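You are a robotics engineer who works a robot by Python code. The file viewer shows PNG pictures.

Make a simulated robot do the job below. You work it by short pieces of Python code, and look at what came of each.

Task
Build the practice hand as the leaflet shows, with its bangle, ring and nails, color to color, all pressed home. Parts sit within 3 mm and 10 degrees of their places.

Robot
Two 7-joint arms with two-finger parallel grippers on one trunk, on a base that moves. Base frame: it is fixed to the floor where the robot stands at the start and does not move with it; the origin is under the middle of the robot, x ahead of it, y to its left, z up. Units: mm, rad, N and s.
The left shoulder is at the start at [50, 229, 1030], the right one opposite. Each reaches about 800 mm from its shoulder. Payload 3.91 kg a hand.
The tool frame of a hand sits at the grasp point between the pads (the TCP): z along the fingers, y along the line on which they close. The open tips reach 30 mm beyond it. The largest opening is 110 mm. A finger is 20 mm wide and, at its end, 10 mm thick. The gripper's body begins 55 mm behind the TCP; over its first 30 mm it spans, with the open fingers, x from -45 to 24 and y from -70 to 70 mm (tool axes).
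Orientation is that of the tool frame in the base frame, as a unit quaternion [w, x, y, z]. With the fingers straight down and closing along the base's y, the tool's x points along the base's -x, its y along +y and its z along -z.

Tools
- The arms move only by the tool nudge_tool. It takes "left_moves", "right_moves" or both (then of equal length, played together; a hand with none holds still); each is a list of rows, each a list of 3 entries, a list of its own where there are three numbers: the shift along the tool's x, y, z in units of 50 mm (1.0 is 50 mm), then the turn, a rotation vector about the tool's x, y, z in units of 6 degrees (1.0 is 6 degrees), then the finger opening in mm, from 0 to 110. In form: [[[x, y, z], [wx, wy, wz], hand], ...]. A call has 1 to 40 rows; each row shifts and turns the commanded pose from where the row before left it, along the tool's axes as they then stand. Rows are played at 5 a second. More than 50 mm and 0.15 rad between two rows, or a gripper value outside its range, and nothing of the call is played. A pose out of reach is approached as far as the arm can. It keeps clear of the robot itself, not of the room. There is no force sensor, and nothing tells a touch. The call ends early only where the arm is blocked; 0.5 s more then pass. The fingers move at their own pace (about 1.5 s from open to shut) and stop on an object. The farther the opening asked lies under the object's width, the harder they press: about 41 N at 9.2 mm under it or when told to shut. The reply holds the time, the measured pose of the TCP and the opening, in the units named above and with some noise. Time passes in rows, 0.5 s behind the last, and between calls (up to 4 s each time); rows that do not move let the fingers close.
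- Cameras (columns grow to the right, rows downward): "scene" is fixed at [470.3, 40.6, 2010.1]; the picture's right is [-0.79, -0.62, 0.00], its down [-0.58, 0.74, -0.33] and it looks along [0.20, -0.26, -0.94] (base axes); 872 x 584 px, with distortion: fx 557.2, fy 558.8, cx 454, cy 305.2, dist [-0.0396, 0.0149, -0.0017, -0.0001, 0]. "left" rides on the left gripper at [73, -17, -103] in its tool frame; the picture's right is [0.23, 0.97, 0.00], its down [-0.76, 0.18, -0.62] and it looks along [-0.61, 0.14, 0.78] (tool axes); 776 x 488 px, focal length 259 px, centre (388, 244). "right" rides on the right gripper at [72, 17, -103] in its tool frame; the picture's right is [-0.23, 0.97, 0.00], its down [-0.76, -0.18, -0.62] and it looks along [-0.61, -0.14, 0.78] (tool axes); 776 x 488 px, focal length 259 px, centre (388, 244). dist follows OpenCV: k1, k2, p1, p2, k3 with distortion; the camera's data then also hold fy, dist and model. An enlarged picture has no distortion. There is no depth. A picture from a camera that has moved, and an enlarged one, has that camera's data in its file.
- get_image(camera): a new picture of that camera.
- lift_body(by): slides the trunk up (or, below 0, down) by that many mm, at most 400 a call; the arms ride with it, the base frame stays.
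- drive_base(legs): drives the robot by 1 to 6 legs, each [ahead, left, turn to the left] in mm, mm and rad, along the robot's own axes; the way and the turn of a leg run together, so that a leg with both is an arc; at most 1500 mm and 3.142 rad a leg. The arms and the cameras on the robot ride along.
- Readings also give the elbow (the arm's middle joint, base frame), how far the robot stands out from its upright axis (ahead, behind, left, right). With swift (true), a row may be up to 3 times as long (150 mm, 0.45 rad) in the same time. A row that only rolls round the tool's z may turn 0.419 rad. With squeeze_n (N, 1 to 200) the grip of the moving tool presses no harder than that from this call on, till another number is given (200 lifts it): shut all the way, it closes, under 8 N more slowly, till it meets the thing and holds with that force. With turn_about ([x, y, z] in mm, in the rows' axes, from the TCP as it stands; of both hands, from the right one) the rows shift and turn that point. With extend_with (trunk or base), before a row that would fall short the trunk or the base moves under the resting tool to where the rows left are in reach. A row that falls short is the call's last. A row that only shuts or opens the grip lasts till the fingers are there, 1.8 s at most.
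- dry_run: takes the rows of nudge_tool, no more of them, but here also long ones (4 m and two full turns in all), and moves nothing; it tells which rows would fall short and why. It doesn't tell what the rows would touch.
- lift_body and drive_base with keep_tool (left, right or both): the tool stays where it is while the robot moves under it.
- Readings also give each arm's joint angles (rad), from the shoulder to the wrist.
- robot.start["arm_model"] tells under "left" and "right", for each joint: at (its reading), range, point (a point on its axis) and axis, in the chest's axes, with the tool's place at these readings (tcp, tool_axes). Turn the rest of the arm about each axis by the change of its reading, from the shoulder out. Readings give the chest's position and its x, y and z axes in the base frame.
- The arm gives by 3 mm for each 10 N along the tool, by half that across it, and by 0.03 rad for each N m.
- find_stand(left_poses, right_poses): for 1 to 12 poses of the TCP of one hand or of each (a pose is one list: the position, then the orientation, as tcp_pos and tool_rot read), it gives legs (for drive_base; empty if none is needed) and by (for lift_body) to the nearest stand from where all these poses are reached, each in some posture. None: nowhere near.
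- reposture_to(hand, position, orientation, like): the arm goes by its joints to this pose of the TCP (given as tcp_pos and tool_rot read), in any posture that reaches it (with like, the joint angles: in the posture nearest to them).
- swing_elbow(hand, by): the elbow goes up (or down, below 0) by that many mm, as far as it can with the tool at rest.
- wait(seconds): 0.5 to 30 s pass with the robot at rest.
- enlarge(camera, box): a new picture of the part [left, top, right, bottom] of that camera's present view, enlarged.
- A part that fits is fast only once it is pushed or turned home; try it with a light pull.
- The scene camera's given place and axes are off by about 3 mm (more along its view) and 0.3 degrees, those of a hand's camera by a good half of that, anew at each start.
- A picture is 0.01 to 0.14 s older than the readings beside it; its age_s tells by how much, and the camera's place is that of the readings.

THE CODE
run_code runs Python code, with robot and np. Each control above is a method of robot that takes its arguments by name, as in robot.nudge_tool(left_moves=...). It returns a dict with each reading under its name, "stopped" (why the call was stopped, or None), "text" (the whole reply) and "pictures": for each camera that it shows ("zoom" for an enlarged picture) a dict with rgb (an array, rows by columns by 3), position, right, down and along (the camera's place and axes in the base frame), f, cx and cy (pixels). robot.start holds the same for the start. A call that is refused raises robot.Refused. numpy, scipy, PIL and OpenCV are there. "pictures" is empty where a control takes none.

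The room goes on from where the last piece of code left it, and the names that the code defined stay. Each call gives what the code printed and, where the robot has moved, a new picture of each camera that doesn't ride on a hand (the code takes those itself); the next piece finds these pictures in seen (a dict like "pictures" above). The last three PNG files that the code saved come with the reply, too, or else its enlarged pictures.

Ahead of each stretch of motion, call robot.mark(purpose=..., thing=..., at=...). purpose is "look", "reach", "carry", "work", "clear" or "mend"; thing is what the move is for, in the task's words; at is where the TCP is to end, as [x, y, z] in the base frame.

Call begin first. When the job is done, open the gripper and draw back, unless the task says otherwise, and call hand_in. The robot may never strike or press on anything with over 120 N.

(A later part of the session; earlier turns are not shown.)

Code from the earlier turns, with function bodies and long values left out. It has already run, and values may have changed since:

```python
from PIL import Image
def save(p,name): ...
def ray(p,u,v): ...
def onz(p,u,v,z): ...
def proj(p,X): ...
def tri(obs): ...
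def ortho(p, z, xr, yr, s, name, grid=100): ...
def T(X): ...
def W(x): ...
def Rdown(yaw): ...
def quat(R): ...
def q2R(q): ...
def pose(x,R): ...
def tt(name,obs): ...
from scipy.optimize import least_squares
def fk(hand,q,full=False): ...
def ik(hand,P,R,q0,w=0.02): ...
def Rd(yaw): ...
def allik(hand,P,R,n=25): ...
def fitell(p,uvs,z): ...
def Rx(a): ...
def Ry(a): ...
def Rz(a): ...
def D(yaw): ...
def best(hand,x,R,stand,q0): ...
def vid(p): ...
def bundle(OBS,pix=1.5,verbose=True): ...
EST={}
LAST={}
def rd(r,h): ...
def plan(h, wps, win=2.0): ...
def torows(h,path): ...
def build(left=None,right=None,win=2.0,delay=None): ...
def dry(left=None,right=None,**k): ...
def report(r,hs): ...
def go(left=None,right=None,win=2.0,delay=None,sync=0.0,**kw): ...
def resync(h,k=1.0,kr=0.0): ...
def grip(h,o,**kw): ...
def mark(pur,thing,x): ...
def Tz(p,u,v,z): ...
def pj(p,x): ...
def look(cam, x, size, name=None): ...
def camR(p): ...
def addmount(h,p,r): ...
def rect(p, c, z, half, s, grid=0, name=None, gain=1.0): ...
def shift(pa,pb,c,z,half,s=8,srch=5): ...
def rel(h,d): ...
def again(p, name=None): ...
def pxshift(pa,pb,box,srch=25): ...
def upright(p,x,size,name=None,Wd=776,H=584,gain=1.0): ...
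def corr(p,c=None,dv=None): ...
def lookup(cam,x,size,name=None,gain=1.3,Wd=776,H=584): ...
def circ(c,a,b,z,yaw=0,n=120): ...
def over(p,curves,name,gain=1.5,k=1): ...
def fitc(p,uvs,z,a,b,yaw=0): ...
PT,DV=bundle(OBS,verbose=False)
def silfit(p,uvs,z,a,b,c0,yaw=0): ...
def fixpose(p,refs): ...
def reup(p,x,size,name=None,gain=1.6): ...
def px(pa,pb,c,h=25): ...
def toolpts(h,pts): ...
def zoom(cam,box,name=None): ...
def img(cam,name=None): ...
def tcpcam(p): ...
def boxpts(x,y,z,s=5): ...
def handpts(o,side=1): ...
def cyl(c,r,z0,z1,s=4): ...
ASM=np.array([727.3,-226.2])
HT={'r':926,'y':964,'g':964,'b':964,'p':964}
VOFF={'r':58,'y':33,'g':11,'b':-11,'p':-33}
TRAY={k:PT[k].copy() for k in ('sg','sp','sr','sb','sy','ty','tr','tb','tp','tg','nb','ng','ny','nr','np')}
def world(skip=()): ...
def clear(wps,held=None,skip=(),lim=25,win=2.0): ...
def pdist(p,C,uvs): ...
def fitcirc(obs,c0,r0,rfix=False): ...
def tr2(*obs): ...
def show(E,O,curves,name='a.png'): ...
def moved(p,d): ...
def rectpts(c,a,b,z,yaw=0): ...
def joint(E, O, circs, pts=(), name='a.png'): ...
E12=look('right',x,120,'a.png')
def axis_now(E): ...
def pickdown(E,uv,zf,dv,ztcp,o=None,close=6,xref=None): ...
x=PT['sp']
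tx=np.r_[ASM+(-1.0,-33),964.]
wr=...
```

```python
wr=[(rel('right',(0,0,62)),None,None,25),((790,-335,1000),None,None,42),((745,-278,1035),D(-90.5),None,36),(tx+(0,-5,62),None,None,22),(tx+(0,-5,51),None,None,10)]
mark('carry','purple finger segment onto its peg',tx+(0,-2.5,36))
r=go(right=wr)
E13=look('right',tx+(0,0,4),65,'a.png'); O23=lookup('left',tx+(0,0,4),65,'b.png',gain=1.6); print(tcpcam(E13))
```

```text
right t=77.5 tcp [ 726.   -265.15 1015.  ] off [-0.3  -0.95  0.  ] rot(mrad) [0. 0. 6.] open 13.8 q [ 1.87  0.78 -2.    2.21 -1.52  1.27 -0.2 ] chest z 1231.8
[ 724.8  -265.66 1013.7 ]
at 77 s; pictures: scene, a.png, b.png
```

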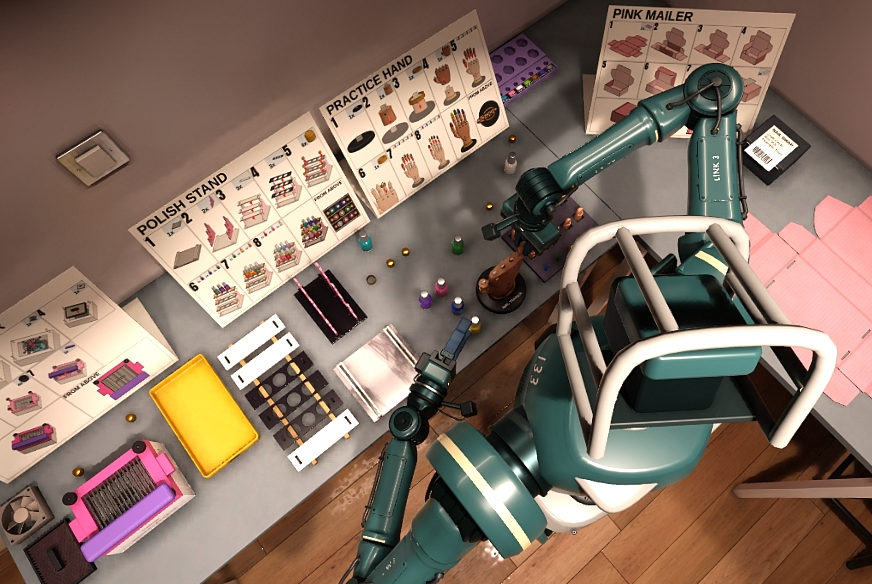

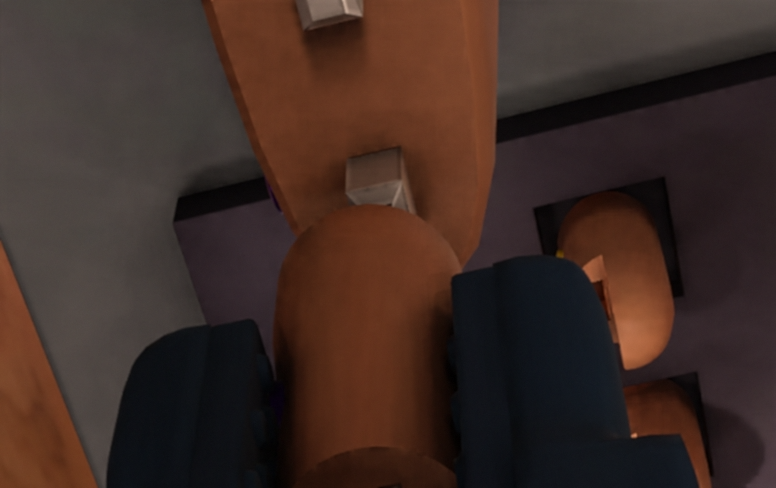

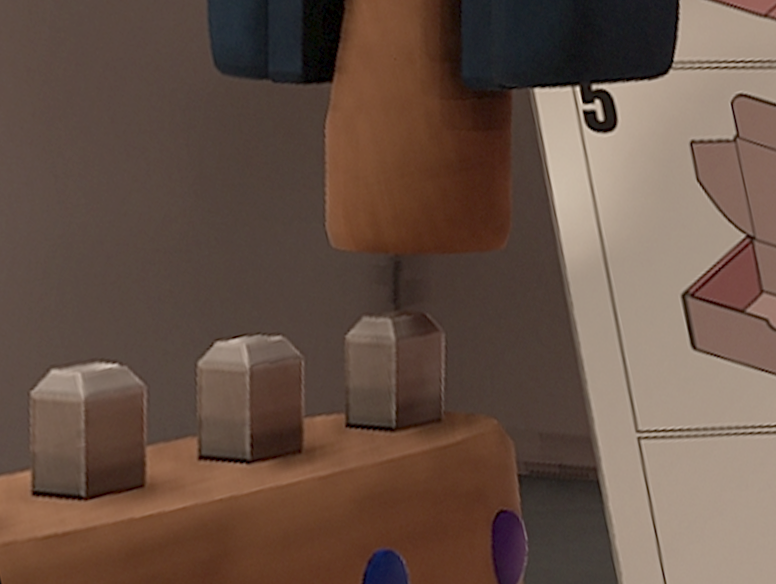

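```python
def meas(E,O,arcE,silO,botO,pegE,pegO,c0,r0,peg=(2.4,3.75),name='a.png',dz=1.5):
    # pegE: near base corners (front,back); pegO: base corners (back-left, front-left, front-right); None where hidden
    a,b=peg; cor=np.array([(a,b,0),(-a,b,0),(-a,-b,0)])
    def f(x):
        E2=moved(E,x[:3]); res=[x[:3]/1.0]
        C=circ(x[3:5],x[6],x[6],x[5]+dz,n=90); res.append(np.array(pdist(E2,C,arcE))/2)
        q=pj(O,C); res.append([(q[:,0].min()-silO[0])/1.5,(q[:,0].max()-silO[1])/1.5])
        res.append([(pj(O,circ(x[3:5],x[6]-0.5,x[6]-0.5,x[5],n=90))[:,1].max()-botO)/2,(x[6]-r0)/1.0])
        K=x[7:10]+cor@Rz(x[10]).T; res.append([x[10]/2])
        for uv,k in zip(pegE,(1,0)):
            if uv: res.append((pj(E2,K[k])[0]-uv)/1.5)
        for uv,k in zip(pegO,(0,1,2)):
            if uv: res.append((pj(O,K[k])[0]-uv)/1.5)
        return np.concatenate(res)
    c0=np.array(c0,float); x0=np.r_[0,0,0,c0+(0,-2,14),r0,c0,0]
    s=least_squares(lambda d:f(x0+d),np.zeros(len(x0)),loss='soft_l1',f_scale=1.5); x=x0+s.x
    print('cam offset',x[:3],'rms',round(float(np.sqrt(np.mean(s.fun**2))),2),'part',x[3:7],'peg',x[7:11],'move',x[7:10]-x[3:6])
    if name: show(moved(E,x[:3]),O,[circ(x[3:5],x[6],x[6],x[5]+dz),rectpts(x[7:9],a,b,x[9],x[10])],name)
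    return x[7:10]-x[3:6],x[7:10]
d,pg=meas(E13,O23,[(277,280),(295,243),(330,213),(370,205),(410,212),(445,238),(461,265)],(326,511),253,[(348,159),(401,147)],[(346,426),(395,430),(442,421)],tx-(0,0,8),8)
```

```text
cam offset [-0.11 -0.08  0.03] rms 0.26 part [ 724.35 -260.88  971.88    7.77] peg [ 725.83 -259.45  956.92   -0.39] move [  1.48   1.43 -14.96]
at 77 s; pictures: a.png
```

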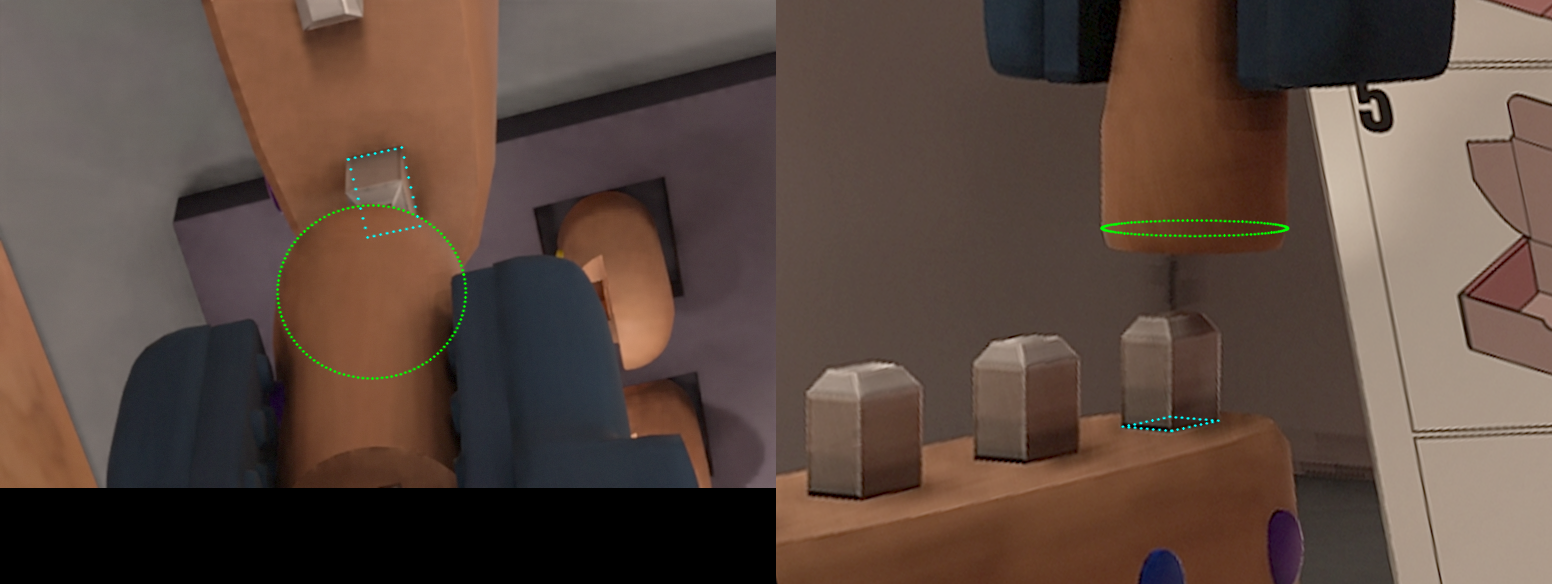

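```python
def zread(): return 0.5*(rd(LAST['r'],'right')[0][2]+tcpcam(img('right'))[2])
def hcat(ps,name,crop=None):
    ims=[p['rgb'] if crop is None else p['rgb'][:,crop[0]:crop[1]] for p in ps]; Image.fromarray(np.hstack(ims)).save(name)
def insert(d,pg,thing,over_=6.0,pull=3.0,stop=3.0,free=5.0,size=65,R=None):
    p0=EST['right'][0].copy(); z0=zread(); seat=p0+d; look_=pg+(0,0,8)
    go(right=[(p0+(d[0],d[1],-min(3,free*0.5)),R,None,4,1.0),(seat+(0,0,stop),None,None,5)],win=1.0)
    a=lookup('left',look_,size,gain=1.6); lag=zread()-(z0+d[2]+stop); print('lag',round(lag,1))
    if lag>3.2:
        save(a,'a.png'); return False
    mark('work',thing+' pressed home',seat)
    go(right=[(seat-(0,0,over_),None,None,5)],win=1.0); b=lookup('left',look_,size,gain=1.6)
    go(right=[(seat+(0,0,pull),None,None,6)],win=1.0); c=lookup('left',look_,size,gain=1.6)
    hcat([a,b,c],'a.png',(140,640)); LAST.update(seat=seat,pics=(a,b,c)); return True
insert(d,pg,'purple finger segment')
```

```text
right t=78.6 tcp [ 728.53 -264.08 1002.9 ] off [ 0.75 -1.31 -0.14] rot(mrad) [3. 0. 6.] open 13.8 q [ 1.84  0.77 -2.01  2.2  -1.56  1.25 -0.19] chest z 1231.8
lag 1.3
right t=79.3 tcp [ 728.17 -263.85 1000.1 ] off [ 0.39 -1.08  6.06] rot(mrad) [ 3. -3.  6.] open 13.8 q [ 1.83  0.77 -2.02  2.2  -1.57  1.25 -0.19] chest z 1232.3
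right t=80.4 tcp [ 728.27 -263.83 1004.7 ] off [ 0.49 -1.06  1.66] rot(mrad) [0. 0. 6.] open 13.8 q [ 1.84  0.77 -2.01  2.2  -1.56  1.26 -0.19] chest z 1231.4
at 80 s; pictures: scene, a.png
```

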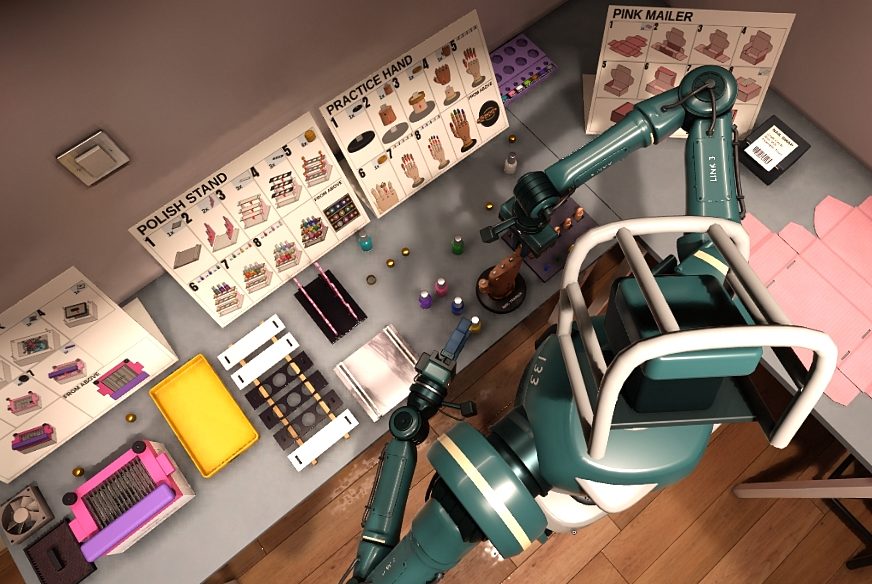

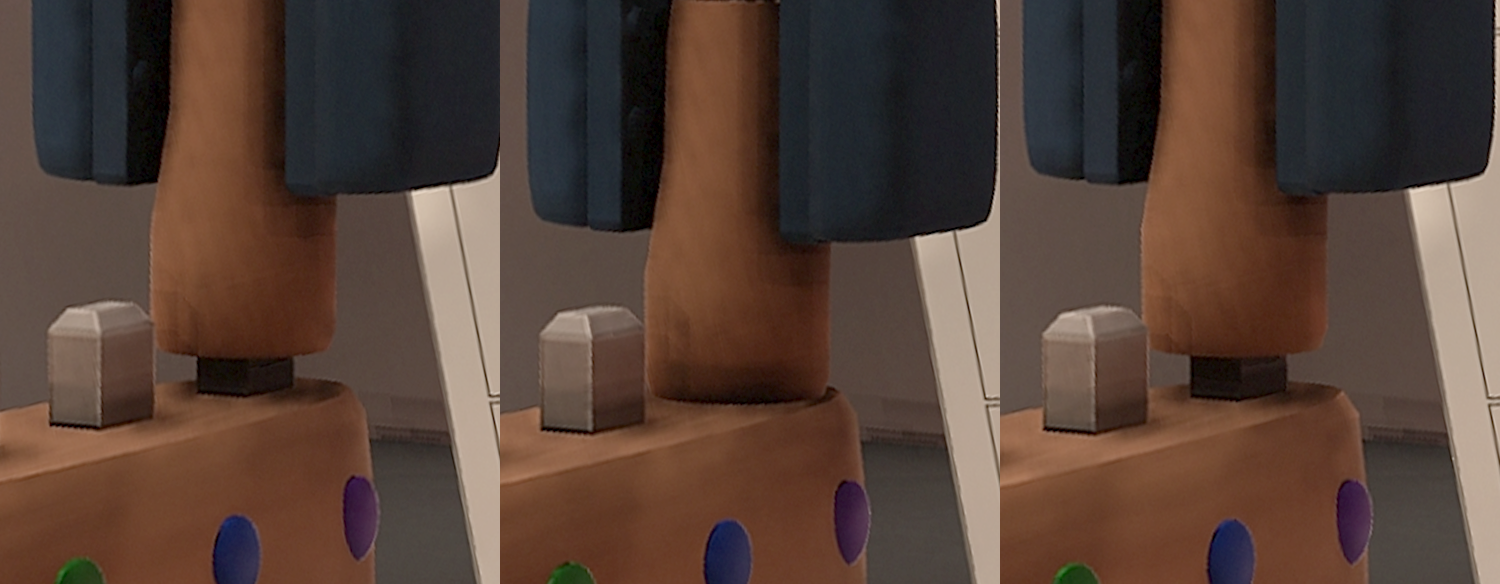

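```python
seat=LAST['seat']; lk=pg+(0,0,8)
mark('mend','purple finger segment pressed home again',seat)
go(right=[(seat+(0,0,12),None,None,6)],win=1.0)
go(right=[(seat+(0,0,2),None,None,6),(seat-(0,0,9.5),None,None,4),(seat-(0,0,9.5),None,None,4,1.0)],win=1.0); b=lookup('left',lk,65,gain=1.6)
go(right=[(seat+(0,0,1.0),None,None,5)],win=1.0); c=lookup('left',lk,65,gain=1.6)
hcat([LAST['pics'][1],b,c],'a.png',(140,640))
print('dot',px(b,c,(365,520),30),'finger',pxshift(b,c,(420,150,600,260)))
```

```text
right t=81.2 tcp [ 729.56 -262.72 1013.5 ] off [1.78 0.05 1.46] rot(mrad) [ 3. -3.  6.] open 13.8 q [ 1.86  0.78 -2.    2.2  -1.53  1.27 -0.2 ] chest z 1231.4
right t=82.6 tcp [ 729.04 -264.99 1000.9 ] off [ 1.26 -2.22 10.36] rot(mrad) [-1. -2.  6.] open 13.8 q [ 1.82  0.77 -2.01  2.19 -1.57  1.26 -0.19] chest z 1232.1
right t=83.5 tcp [ 729.01 -264.89 1000.9 ] off [ 1.23 -2.12 -0.14] rot(mrad) [0. 0. 6.] open 13.8 q [ 1.83  0.77 -2.01  2.2  -1.57  1.26 -0.19] chest z 1230.7
dot (array([12.82, -2.09]), 0.98) finger (array([ 5.78, -1.13]), 0.99)
at 84 s; pictures: scene, a.png
```

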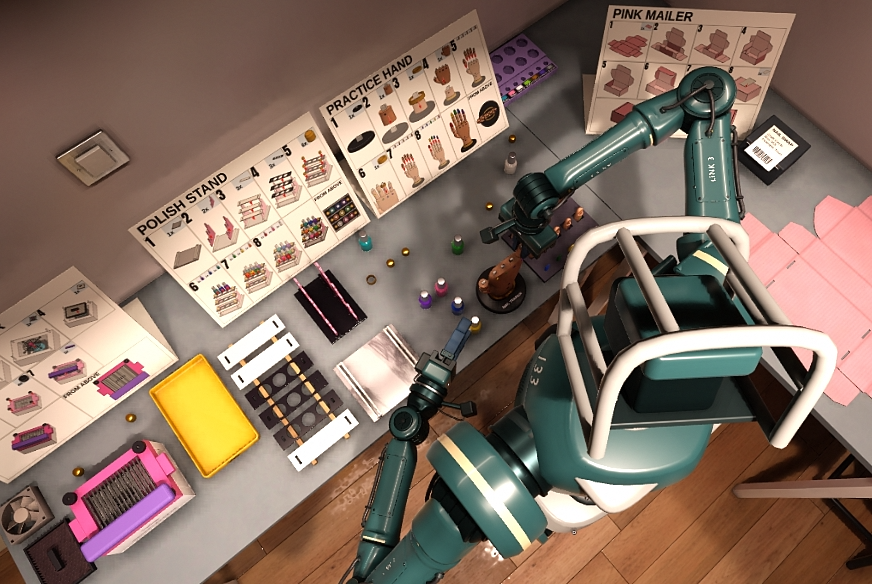

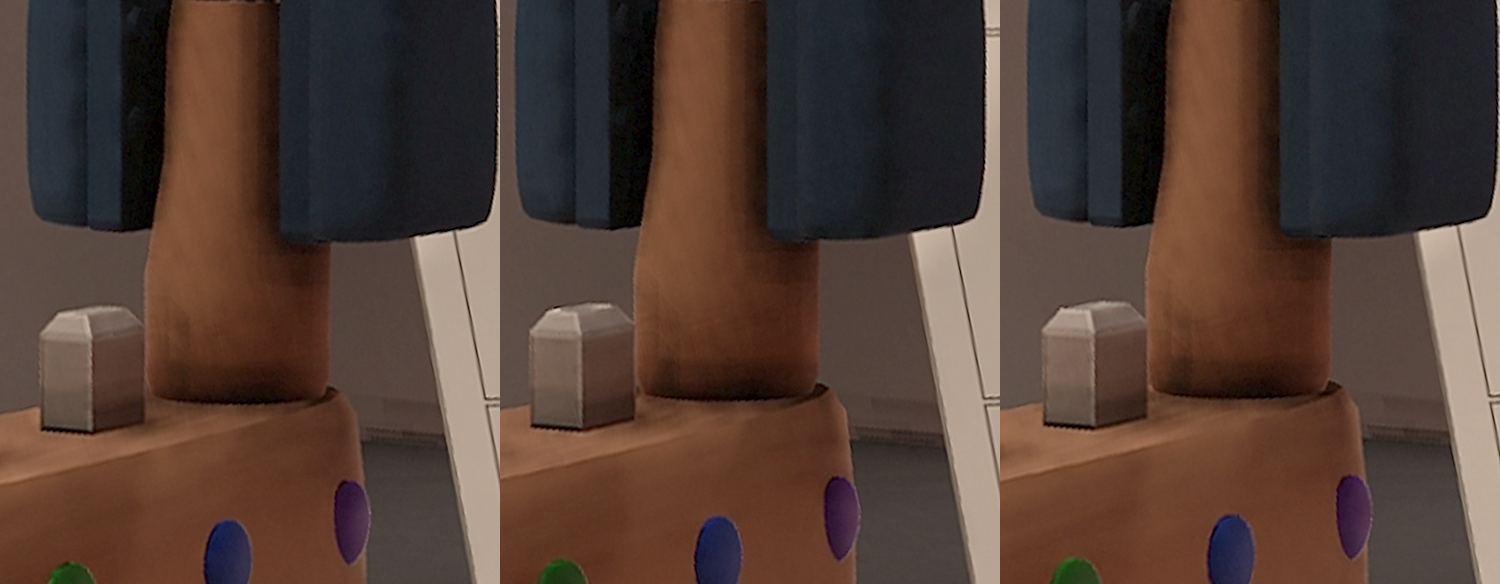

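```python
def to_tray(key,thing,dv,top,Rt=None,o=32,hover=44,lift=50):
    x=TRAY[key]; p=EST['right'][0]; Rt=D(-89.3) if Rt is None else Rt
    t=np.array([x[0],x[1]+dv,top+hover])
    up=p+(0,0,lift); mid=np.array([0.5*(up[0]+t[0])+10,min(-325,0.5*(up[1]+t[1])),up[2]-5])
    wr=[(up,None,None,28),(mid,Rt,o,42),(t+(0,0,35),None,o,42),(t,None,o,22)]
    clear(wr,None,skip=(key,)); return wr
mark('clear','purple finger segment',rel('right',(0,0,45)))
r=grip('right',28)
HT['p']=1000; VOFF['p']=-36
x=TRAY['sb']; wr=to_tray('sb','blue',0.5,x[2],lift=42)
mark('reach','blue finger segment',(x[0],x[1],x[2]-2))
r=go(right=wr)
E14=look('right',x,120,'a.png'); O24=lookup('left',(727,-215,965),130,'b.png',gain=1.6); print(tcpcam(E14))
```

```text
right t=84.1 tcp [ 729.2  -263.42 1001.4 ] off [ 1.42 -0.64  0.36] rot(mrad) [-1. -2.  6.] open 27.7 q [ 1.83  0.77 -2.    2.2  -1.57  1.26 -0.19] chest z 1231.0
12 rows; near: {('fingers', 'finger p'): (3.3, 2)}
right t=86.8 tcp [ 809.05 -455.9   901.9 ] off [ 0.89 -2.5   1.15] rot(mrad) [ 0.  0. -2.] open 31.7 q [ 1.67  1.07 -2.15  1.74 -1.61  1.07 -0.93] chest z 1229.6
[ 808.94 -456.15  902.  ]
at 87 s; pictures: scene, a.png, b.png
```

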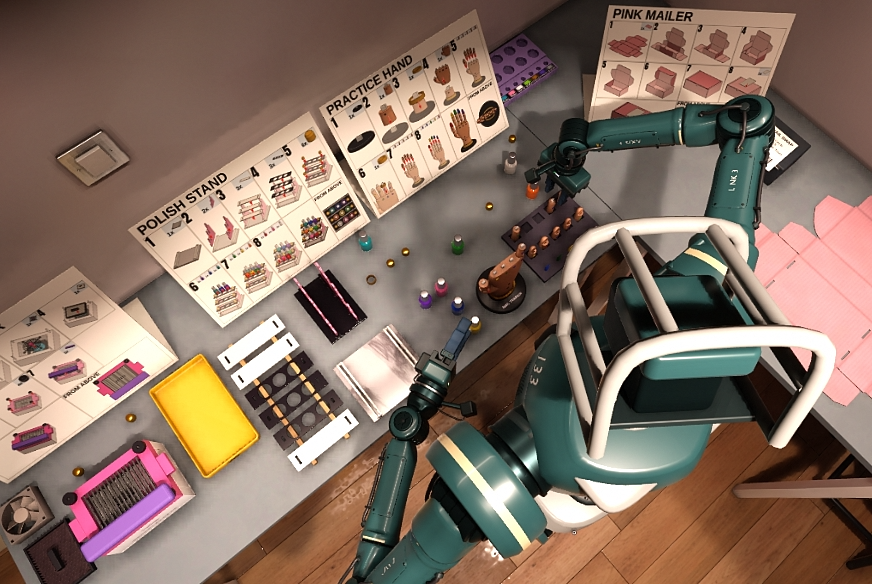

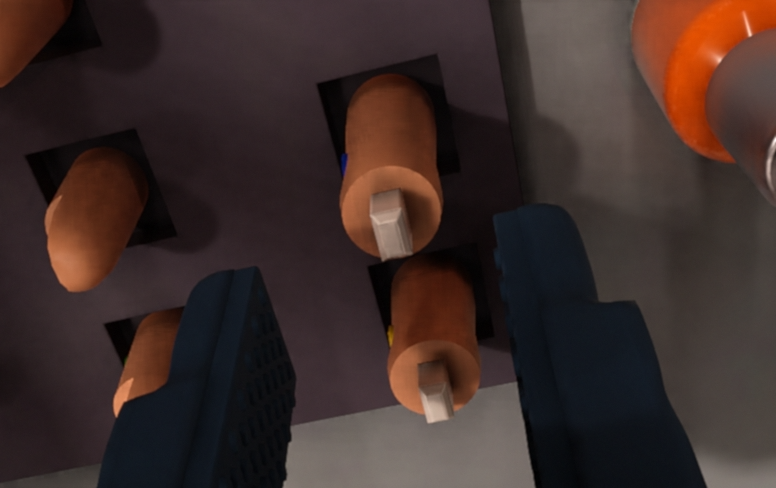

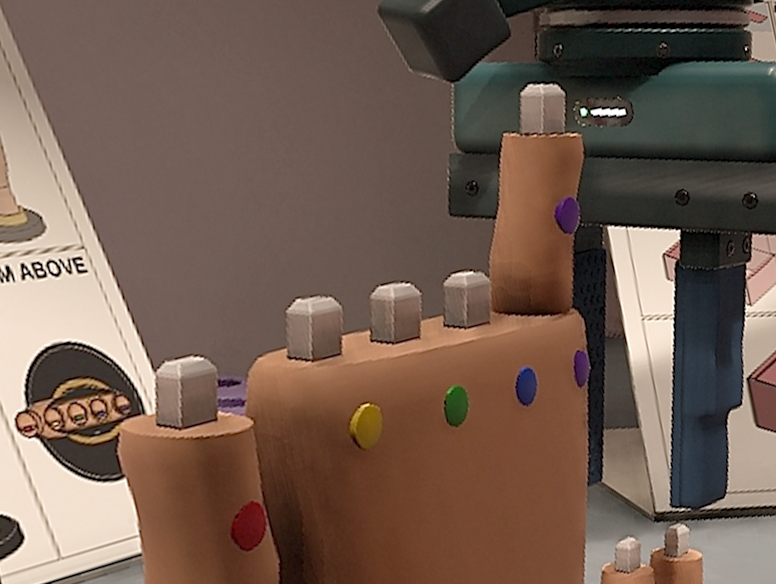

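```python
r=pickdown(E14,(395,240),x[2],0.5,x[2]-3,28,6,x); del TRAY['sb']
ASM=np.array([726.3,-226.4])
def to_asm(tx,below,rad,skip,dv=0.0,gap=6.5,R=None,lift=62):
    R=D(-90.5) if R is None else R; p=EST['right'][0]; h=tx+(0.6,dv,below+gap)
    up=p+(0,0,lift)
    wr=[(up,None,None,25),(np.array([max(up[0]-10,785),min(-335,0.5*(up[1]+h[1])),h[2]-25]),None,None,42),(h+(45,2,16),R,None,40),(h+(6,1.5,10),None,None,22),(h,None,None,9)]
    clear(wr,(rad,below),skip=skip); return wr
tx=np.r_[ASM+(0,-11),966.]
wr=to_asm(tx,51,8.5,('b',),dv=0.5)
```

```text
feature [ 809.37 -453.47  856.75] shift [1.13 3.37]
right t=88.2 tcp [ 810.5  -451.79  854.  ] off [2.34 1.61 0.25] rot(mrad) [ 0.  0. -2.] open 27.6 q [ 1.55  1.   -2.16  1.66 -1.64  0.96 -0.91] chest z 1229.6
right t=89.0 tcp [ 810.59 -451.76  854.  ] off [2.43 1.64 0.25] rot(mrad) [ 0.  0. -2.] open 14.8 q [ 1.55  1.   -2.16  1.66 -1.64  0.96 -0.91] chest z 1229.6
14 rows; near: {('fingers', 'sy'): (15.3, 0), ('part', 'sy'): (17.4, 0), ('fingers', 'finger p'): (7.2, 11), ('part', 'finger p'): (7.7, 13)}
at 89 s; pictures: scene
```

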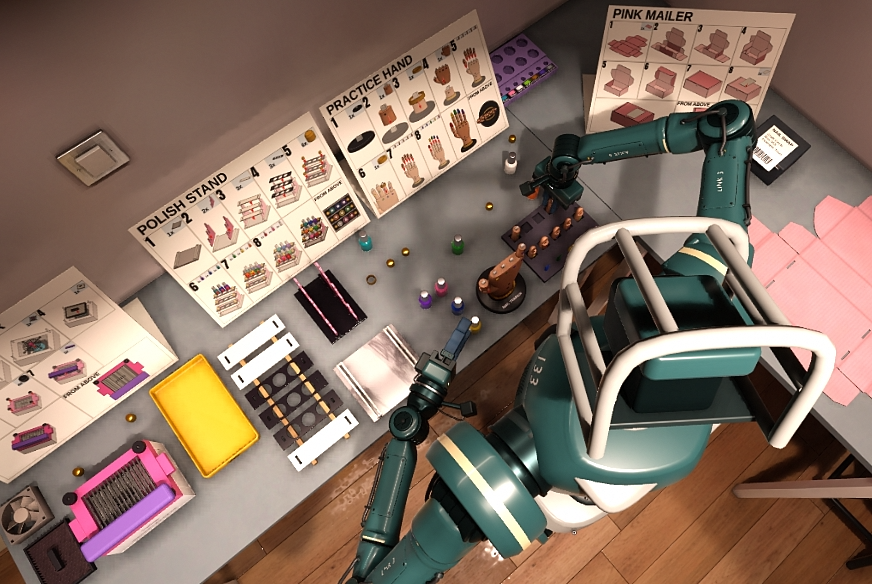

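```python
mark('carry','blue finger segment onto its peg',tx+(0,0,42))
r=go(right=wr)
E15=look('right',tx+(0,0,2),65,'a.png'); O25=lookup('left',tx+(0,0,2),65,'b.png',gain=1.6); print(tcpcam(E15))
```

```text
right t=92.2 tcp [ 728.91 -234.39 1022.5 ] off [ 2.01  2.51 -1.  ] rot(mrad) [1. 2. 2.] open 14.9 q [ 1.88  0.68 -1.96  2.17 -1.48  1.28 -0.13] chest z 1228.2
[ 728.26 -235.5  1023.  ]
at 92 s; pictures: scene, a.png, b.png
```

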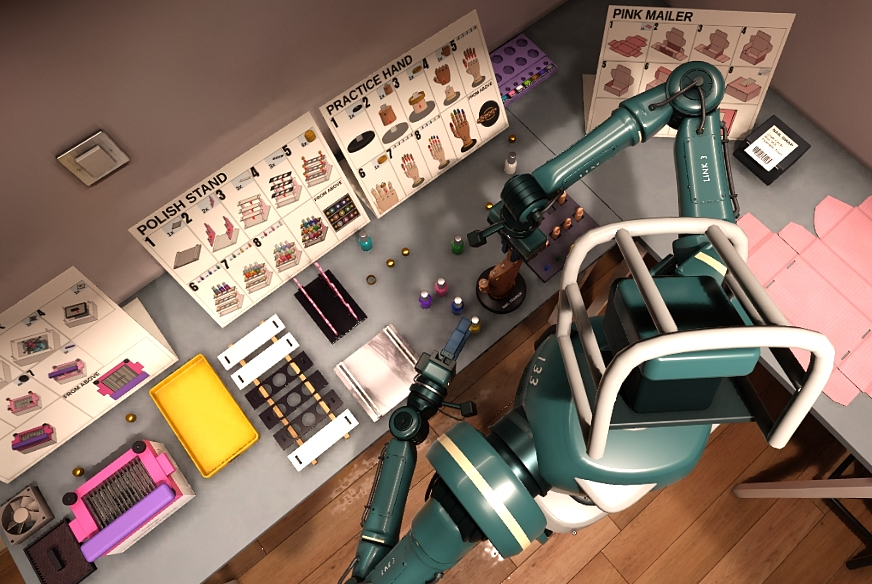

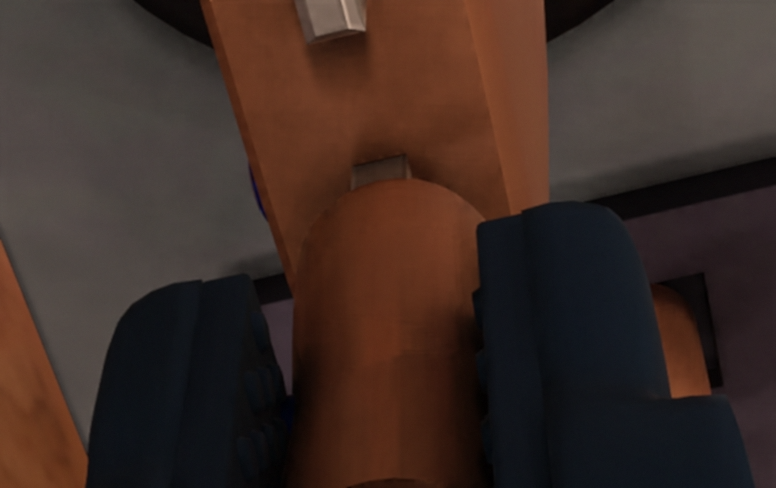

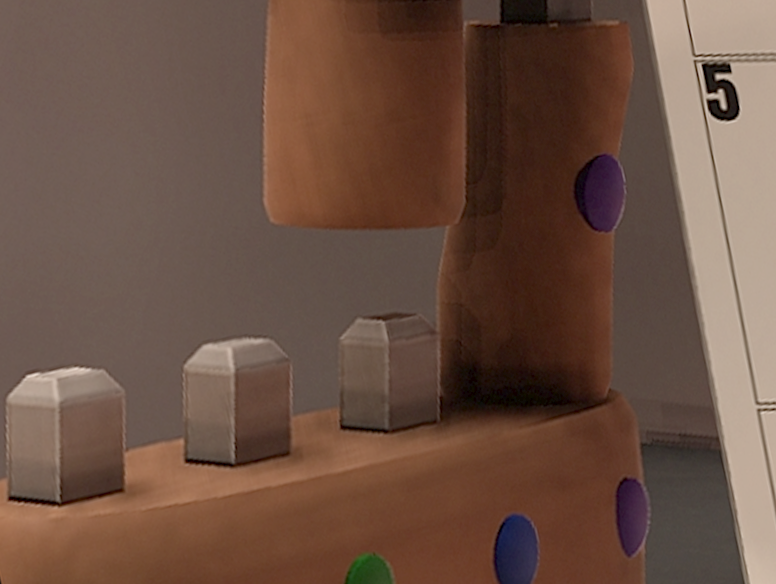

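```python
d,pg=meas(E15,O25,[(297,255),(315,220),(350,191),(395,179),(440,186),(478,214)],(263,466),229,[(353,166),(406,154)],[(341,428),(388,432),(438,422)],tx-(0,0,9),8.5)
```

```text
cam offset [ 0.51  0.46 -0.13] rms 0.32 part [ 727.9  -236.33  974.04    8.44] peg [ 726.6  -238.07  956.66   -0.56] move [ -1.3   -1.74 -17.37]
at 92 s; pictures: a.png
```

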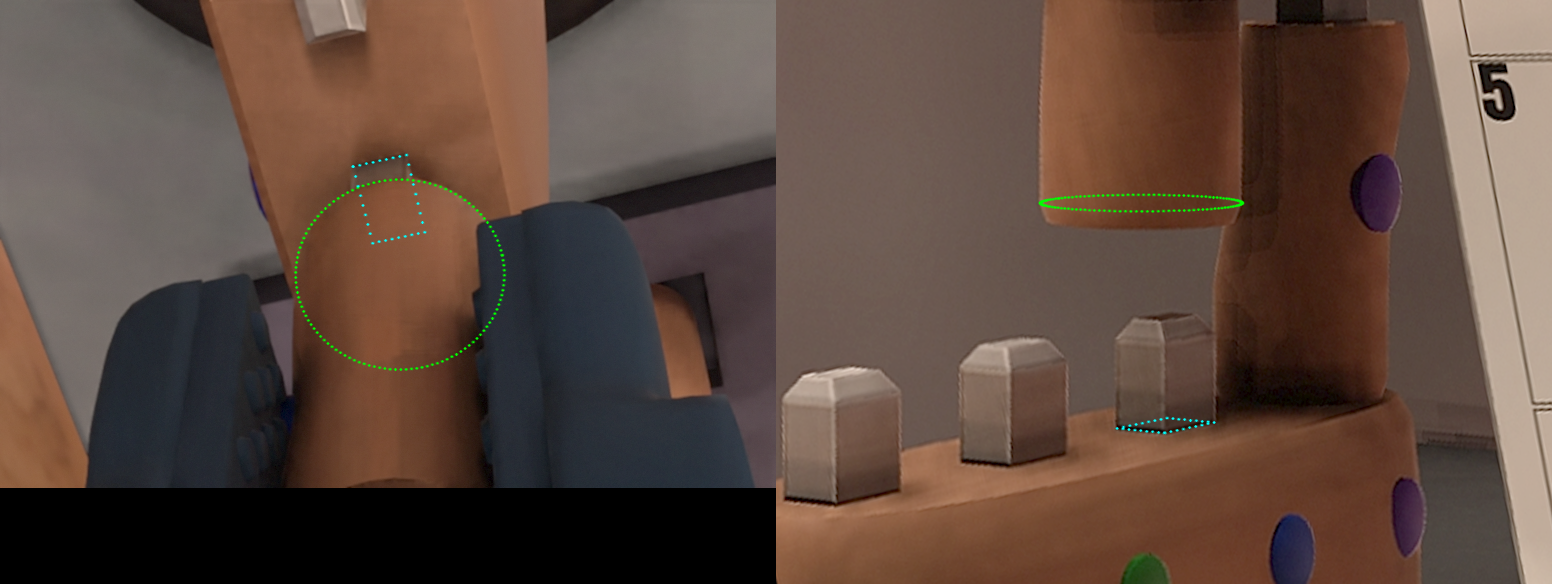

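```python
def insert(d,pg,thing,over_=9.5,pull=1.2,stop=3.0,free=5.0,size=65,R=None):
    p0=EST['right'][0].copy(); z0=zread(); seat=p0+d; look_=pg+(0,0,8); LAST.update(seat=seat)
    go(right=[(p0+(d[0],d[1],-min(3,free*0.5)),R,None,4,1.0),(seat+(0,0,stop),None,None,5)],win=1.0)
    a=lookup('left',look_,size,gain=1.6); lag=zread()-(z0+d[2]+stop); print('lag',round(lag,1))
    if lag>3.2:
        save(a,'a.png'); return False
    mark('work',thing+' pressed home',seat)
    go(right=[(seat-(0,0,over_),None,None,4),(seat-(0,0,over_),None,None,4,0.8)],win=1.0); b=lookup('left',look_,size,gain=1.6)
    go(right=[(seat+(0,0,pull),None,None,5)],win=1.0); c=lookup('left',look_,size,gain=1.6)
    hcat([a,b,c],'a.png',(140,640)); LAST.update(pics=(a,b,c)); return True
insert(d,pg,'blue finger segment')
```

```text
right t=93.5 tcp [ 728.34 -236.46 1007.6 ] off [ 2.75  2.18 -1.53] rot(mrad) [1. 2. 2.] open 14.9 q [ 1.85  0.68 -1.98  2.17 -1.52  1.25 -0.12] chest z 1228.2
lag -0.6
right t=94.6 tcp [ 727.67 -236.2  1006.6 ] off [2.07 2.44 9.97] rot(mrad) [ 0. -3.  2.] open 14.9 q [ 1.84  0.67 -1.98  2.17 -1.53  1.25 -0.12] chest z 1229.7
right t=95.7 tcp [ 727.66 -236.61 1006.7 ] off [ 2.06  2.03 -0.63] rot(mrad) [0. 0. 2.] open 14.9 q [ 1.86  0.67 -2.    2.18 -1.52  1.24 -0.12] chest z 1227.8
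at 96 s; pictures: scene, a.png
```

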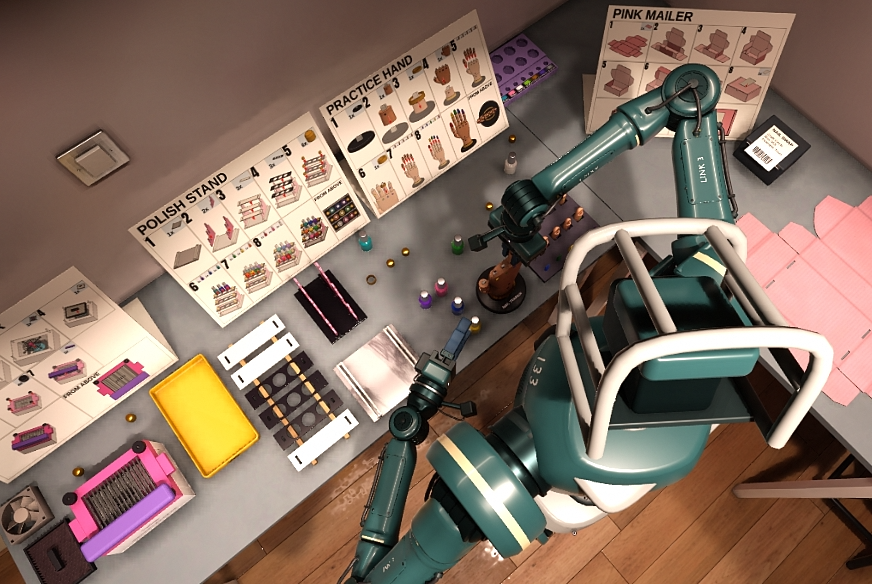

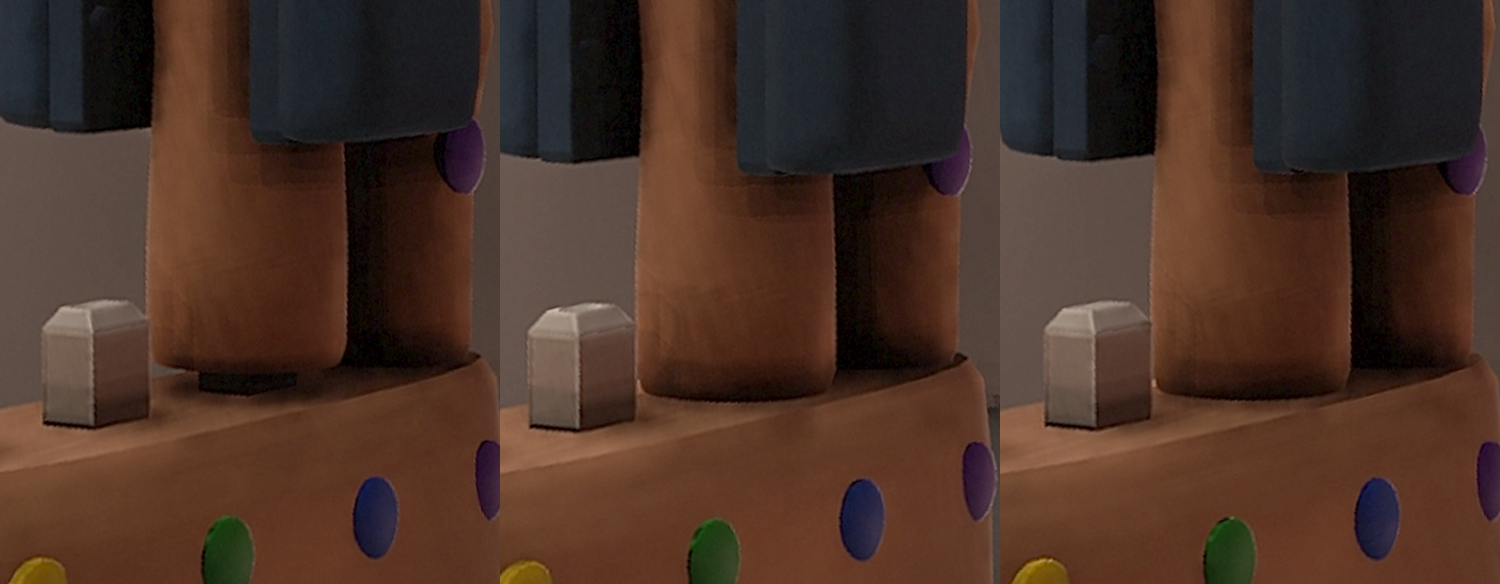

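```python
a,b,c=LAST['pics']
go(right=[(LAST['seat']+(0,0,2.4),None,None,5)],win=1.0); c2=lookup('left',pg+(0,0,8),65,gain=1.6)
hcat([b,c,c2],'a.png',(140,640))
for q_ in (a,c,c2): print('dot',px(b,q_,(500,520),45)[0],'finger',pxshift(b,q_,(360,130,470,200),40)[0],'rim',pxshift(b,q_,(270,350,480,400),40)[0])
```

```text
right t=96.2 tcp [ 727.78 -236.69 1006.7 ] off [ 2.18  1.95 -1.83] rot(mrad) [ 2. -1.  2.] open 14.9 q [ 1.86  0.67 -2.    2.18 -1.52  1.24 -0.12] chest z 1228.1
dot [13.32 -1.73] finger [ 12.15 -31.64] rim [ 11.66 -27.96]
dot [14.92 -0.58] finger [16.21 -2.04] rim [15.18 -1.63]
dot [15.88  0.63] finger [16.82 -0.78] rim [16.14 -0.35]
at 96 s; pictures: scene, a.png
```

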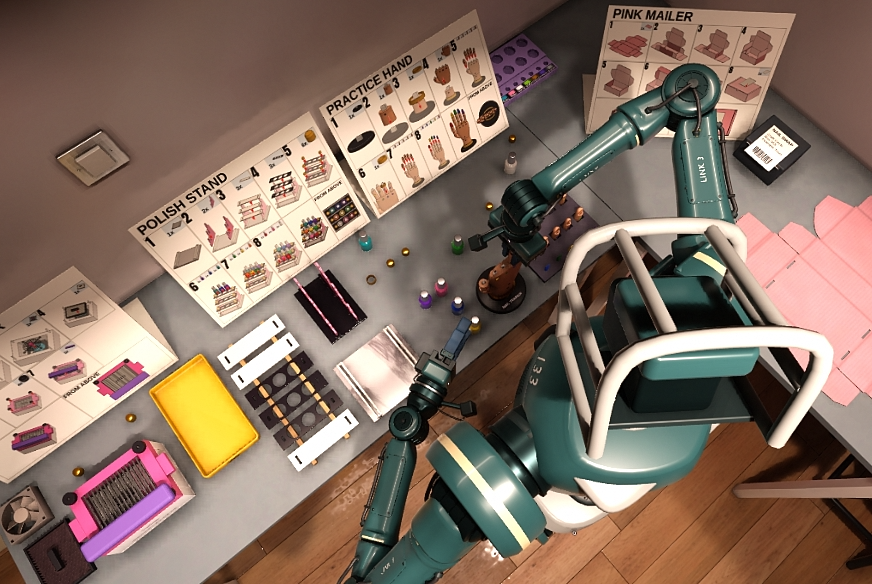

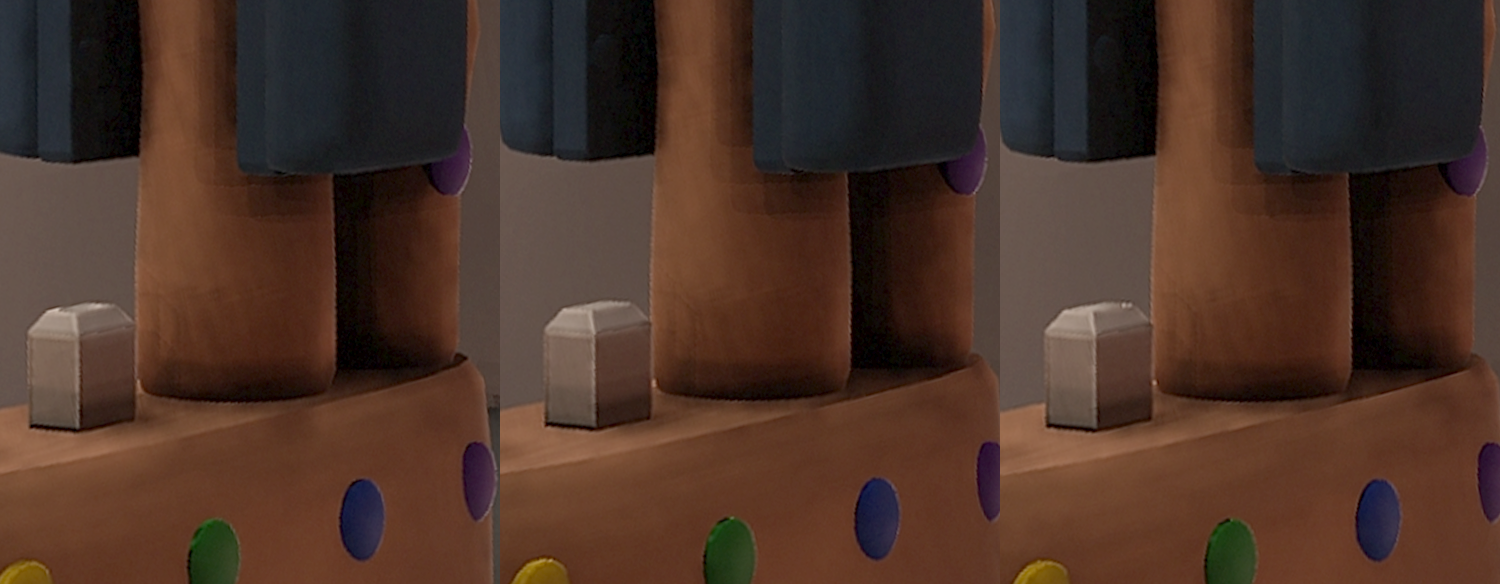

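```python
def tipshift(a,b,size):
    p,R=EST['right']; o=LAST['r']['right_opening']; X=LAST['seat']+R@np.array([8,-(o/2+5),29.]); c=pj(b,X)[0]
    c=np.clip(c,(75,55),(700,530)); s_,m=pxshift(b,a,(c[0]-70,c[1]-50,c[0]+70,c[1]+50),70); return -s_[1]/(776/size),m
print(tipshift(a,b,65))
def insert(d,pg,thing,over_=9.5,pull=1.6,stop=3.0,free=5.0,size=65,R=None,up=8):
    p0=EST['right'][0].copy(); z0=zread(); seat=p0+d; look_=pg+(0,0,up); LAST.update(seat=seat)
    go(right=[(p0+(d[0],d[1],-min(3,free*0.5)),R,None,4,1.0),(seat+(0,0,stop),None,None,5)],win=1.0)
    a=lookup('left',look_,size,gain=1.6); lag=zread()-(z0+d[2]+stop); print('lag',round(lag,1))
    if lag>3.2:
        save(a,'a.png'); return False
    mark('work',thing+' pressed home',seat)
    go(right=[(seat-(0,0,over_),None,None,4),(seat-(0,0,over_),None,None,4,0.8)],win=1.0); b=lookup('left',look_,size,gain=1.6)
    g,m=tipshift(a,b,size); print('gap was',round(g,2),m)
    if m>0.8 and abs(g-stop)<1.5: seat=seat+(0,0,stop-g); LAST['seat']=seat
    go(right=[(seat+(0,0,pull),None,None,5)],win=1.0); c=lookup('left',look_,size,gain=1.6)
    print('rise under pull',tipshift(c,b,size))
    hcat([a,b,c],'a.png',(140,640)); LAST.update(pics=(a,b,c)); return True
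mark('clear','blue finger segment',rel('right',(0,0,45)))
r=grip('right',28)
HT['b']=1011; VOFF['b']=-11.5
x=TRAY['sg']; p=EST['right'][0]; t=np.array([x[0],x[1]-0.5,x[2]+44])
wr=[(p+(0,0,48),None,None,28),(np.array([795,-310,1040.]),D(-89.3),32,42),(t+(0,0,45),None,32,42),(t,None,32,22)]
clear(wr,None,skip=('sg',)); 
```

```text
(np.float64(2.6496077217545704), 0.93)
right t=97.0 tcp [ 728.78 -236.57 1007.7 ] off [ 3.18  2.07 -0.83] rot(mrad) [ 2. -1.  2.] open 27.8 q [ 1.86  0.67 -2.    2.18 -1.51  1.25 -0.13] chest z 1228.2
11 rows; near: {('fingers', 'finger b'): (2.6, 2), ('fingers', 'finger p'): (16.6, 4)}
at 97 s; pictures: scene
```

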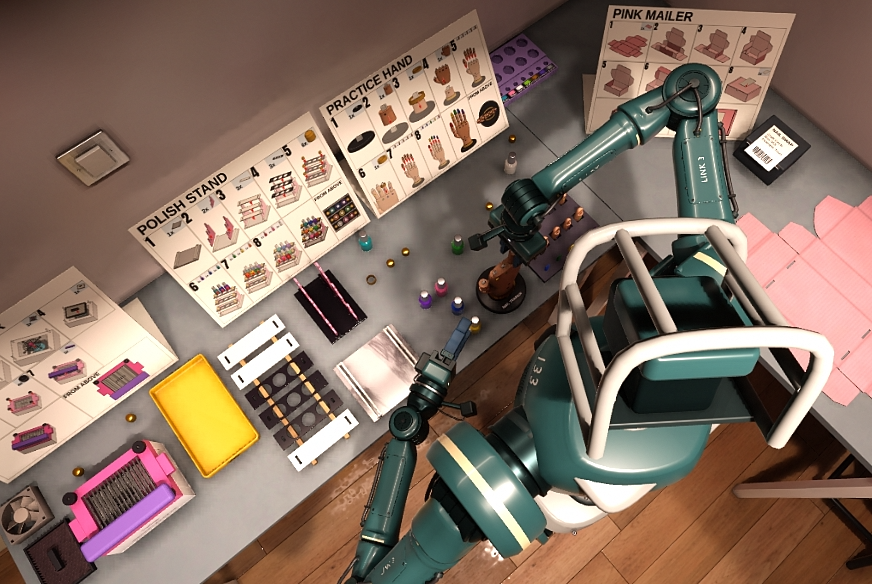

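```python
wr[0]=(p+(0,0,55),None,None,28)
mark('reach','green finger segment',(x[0],x[1],x[2]-3))
r=go(right=wr)
E16=look('right',x,120,'a.png'); O26=lookup('left',(727,-215,975),130,'b.png',gain=1.6); print(tcpcam(E16))
```

```text
right t=99.5 tcp [ 809.73 -336.52  903.  ] off [ 3.41  2.79 -0.59] rot(mrad) [ 0. -3.  3.] open 31.8 q [ 1.63  0.81 -2.1   1.82 -1.66  1.08 -0.57] chest z 1230.0
[ 806.54 -335.81  902.1 ]
at 100 s; pictures: scene, a.png, b.png
```

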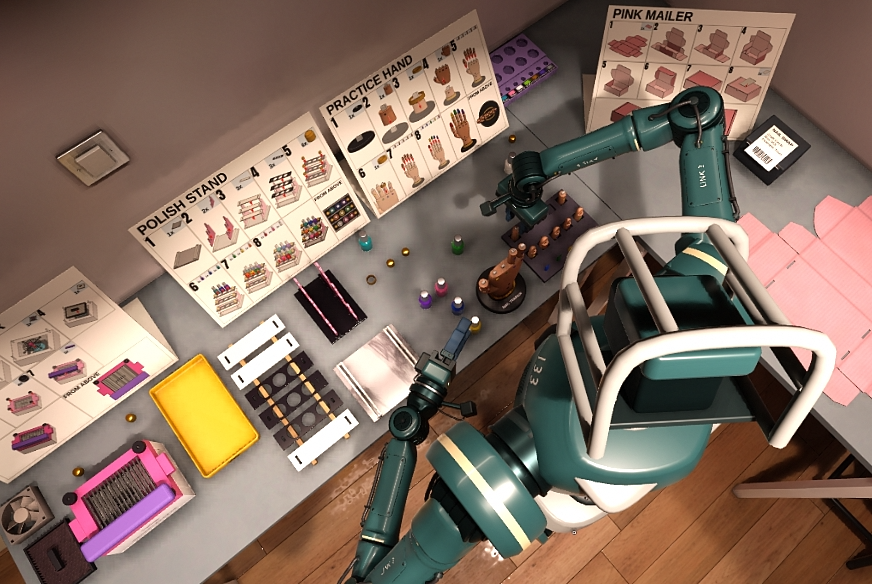

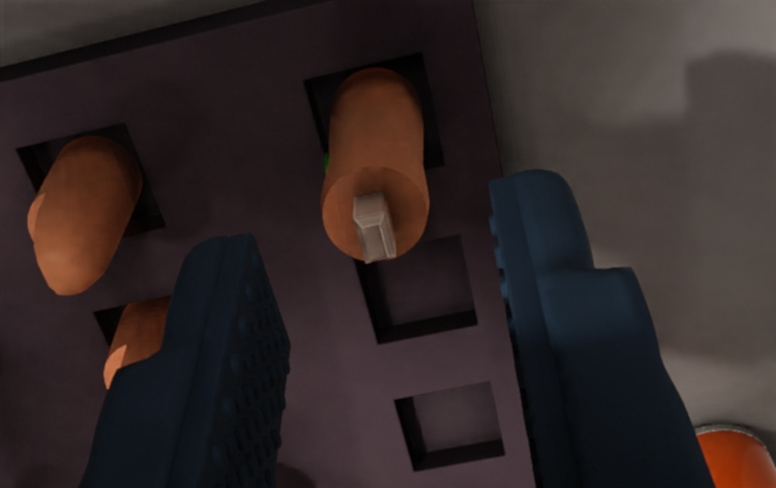

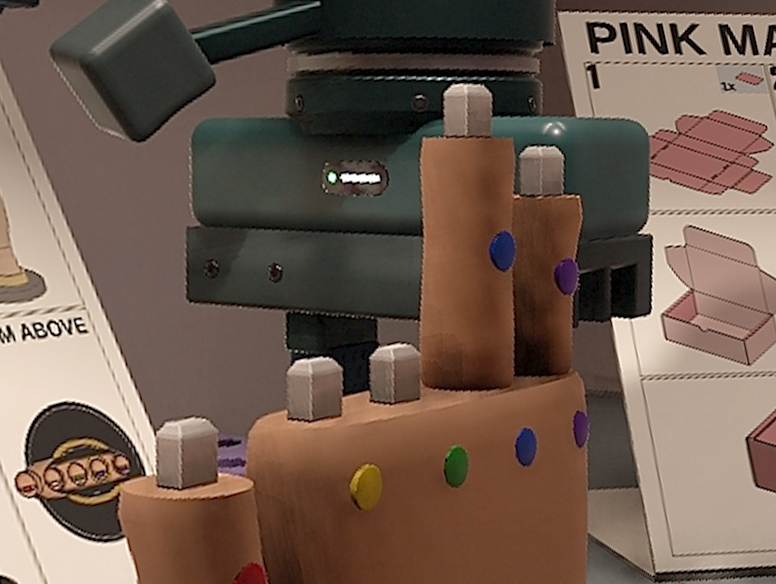

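```python
r=pickdown(E16,(378,244),x[2],-0.5,x[2]-3,28,6,x); del TRAY['sg']
tx=np.r_[ASM+(0,11),966.]
p=EST['right'][0]; h=tx+(0.3,0.5,52+6.5)
wr=[(p+(0,0,55),None,None,25),(np.array([800,-305,1000.]),None,None,42),(h+(52,4,16),D(-90.5),None,40),(h+(6,4,10),None,None,22),(h,None,None,9)]
clear(wr,(9,52),skip=('g',))
assert 14<r['right_opening']<18
mark('carry','green finger segment onto its peg',tx+(0,0,43))
r=go(right=wr)
E17=look('right',tx+(0,0,2),65,'a.png'); O27=lookup('left',tx+(0,0,2),65,'b.png',gain=1.6); print(tcpcam(E17))
```

```text
feature [ 804.79 -338.47  859.59] shift [-1.05 -2.96]
right t=100.8 tcp [ 808.11 -338.93  855.9 ] off [ 1.79  0.39 -0.69] rot(mrad) [ 0. -3.  3.] open 28.0 q [ 1.53  0.78 -2.12  1.75 -1.73  1.   -0.57] chest z 1230.0
right t=101.6 tcp [ 808.21 -338.9   856.  ] off [ 1.89  0.41 -0.59] rot(mrad) [ 0. -3.  3.] open 15.9 q [ 1.53  0.78 -2.12  1.75 -1.73  1.   -0.57] chest z 1230.0
13 rows; near: {('fingers', 'finger b'): (6.3, 12), ('part', 'finger b'): (5.2, 12)}
right t=104.6 tcp [ 727.03 -215.76 1025.1 ] off [ 0.43 -0.86  0.6 ] rot(mrad) [-3. -3. -1.] open 15.7 q [ 1.87  0.61 -1.94  2.16 -1.48  1.28 -0.08] chest z 1230.0
[ 723.5  -215.45 1024.9 ]
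at 105 s; pictures: scene, a.png, b.png
```

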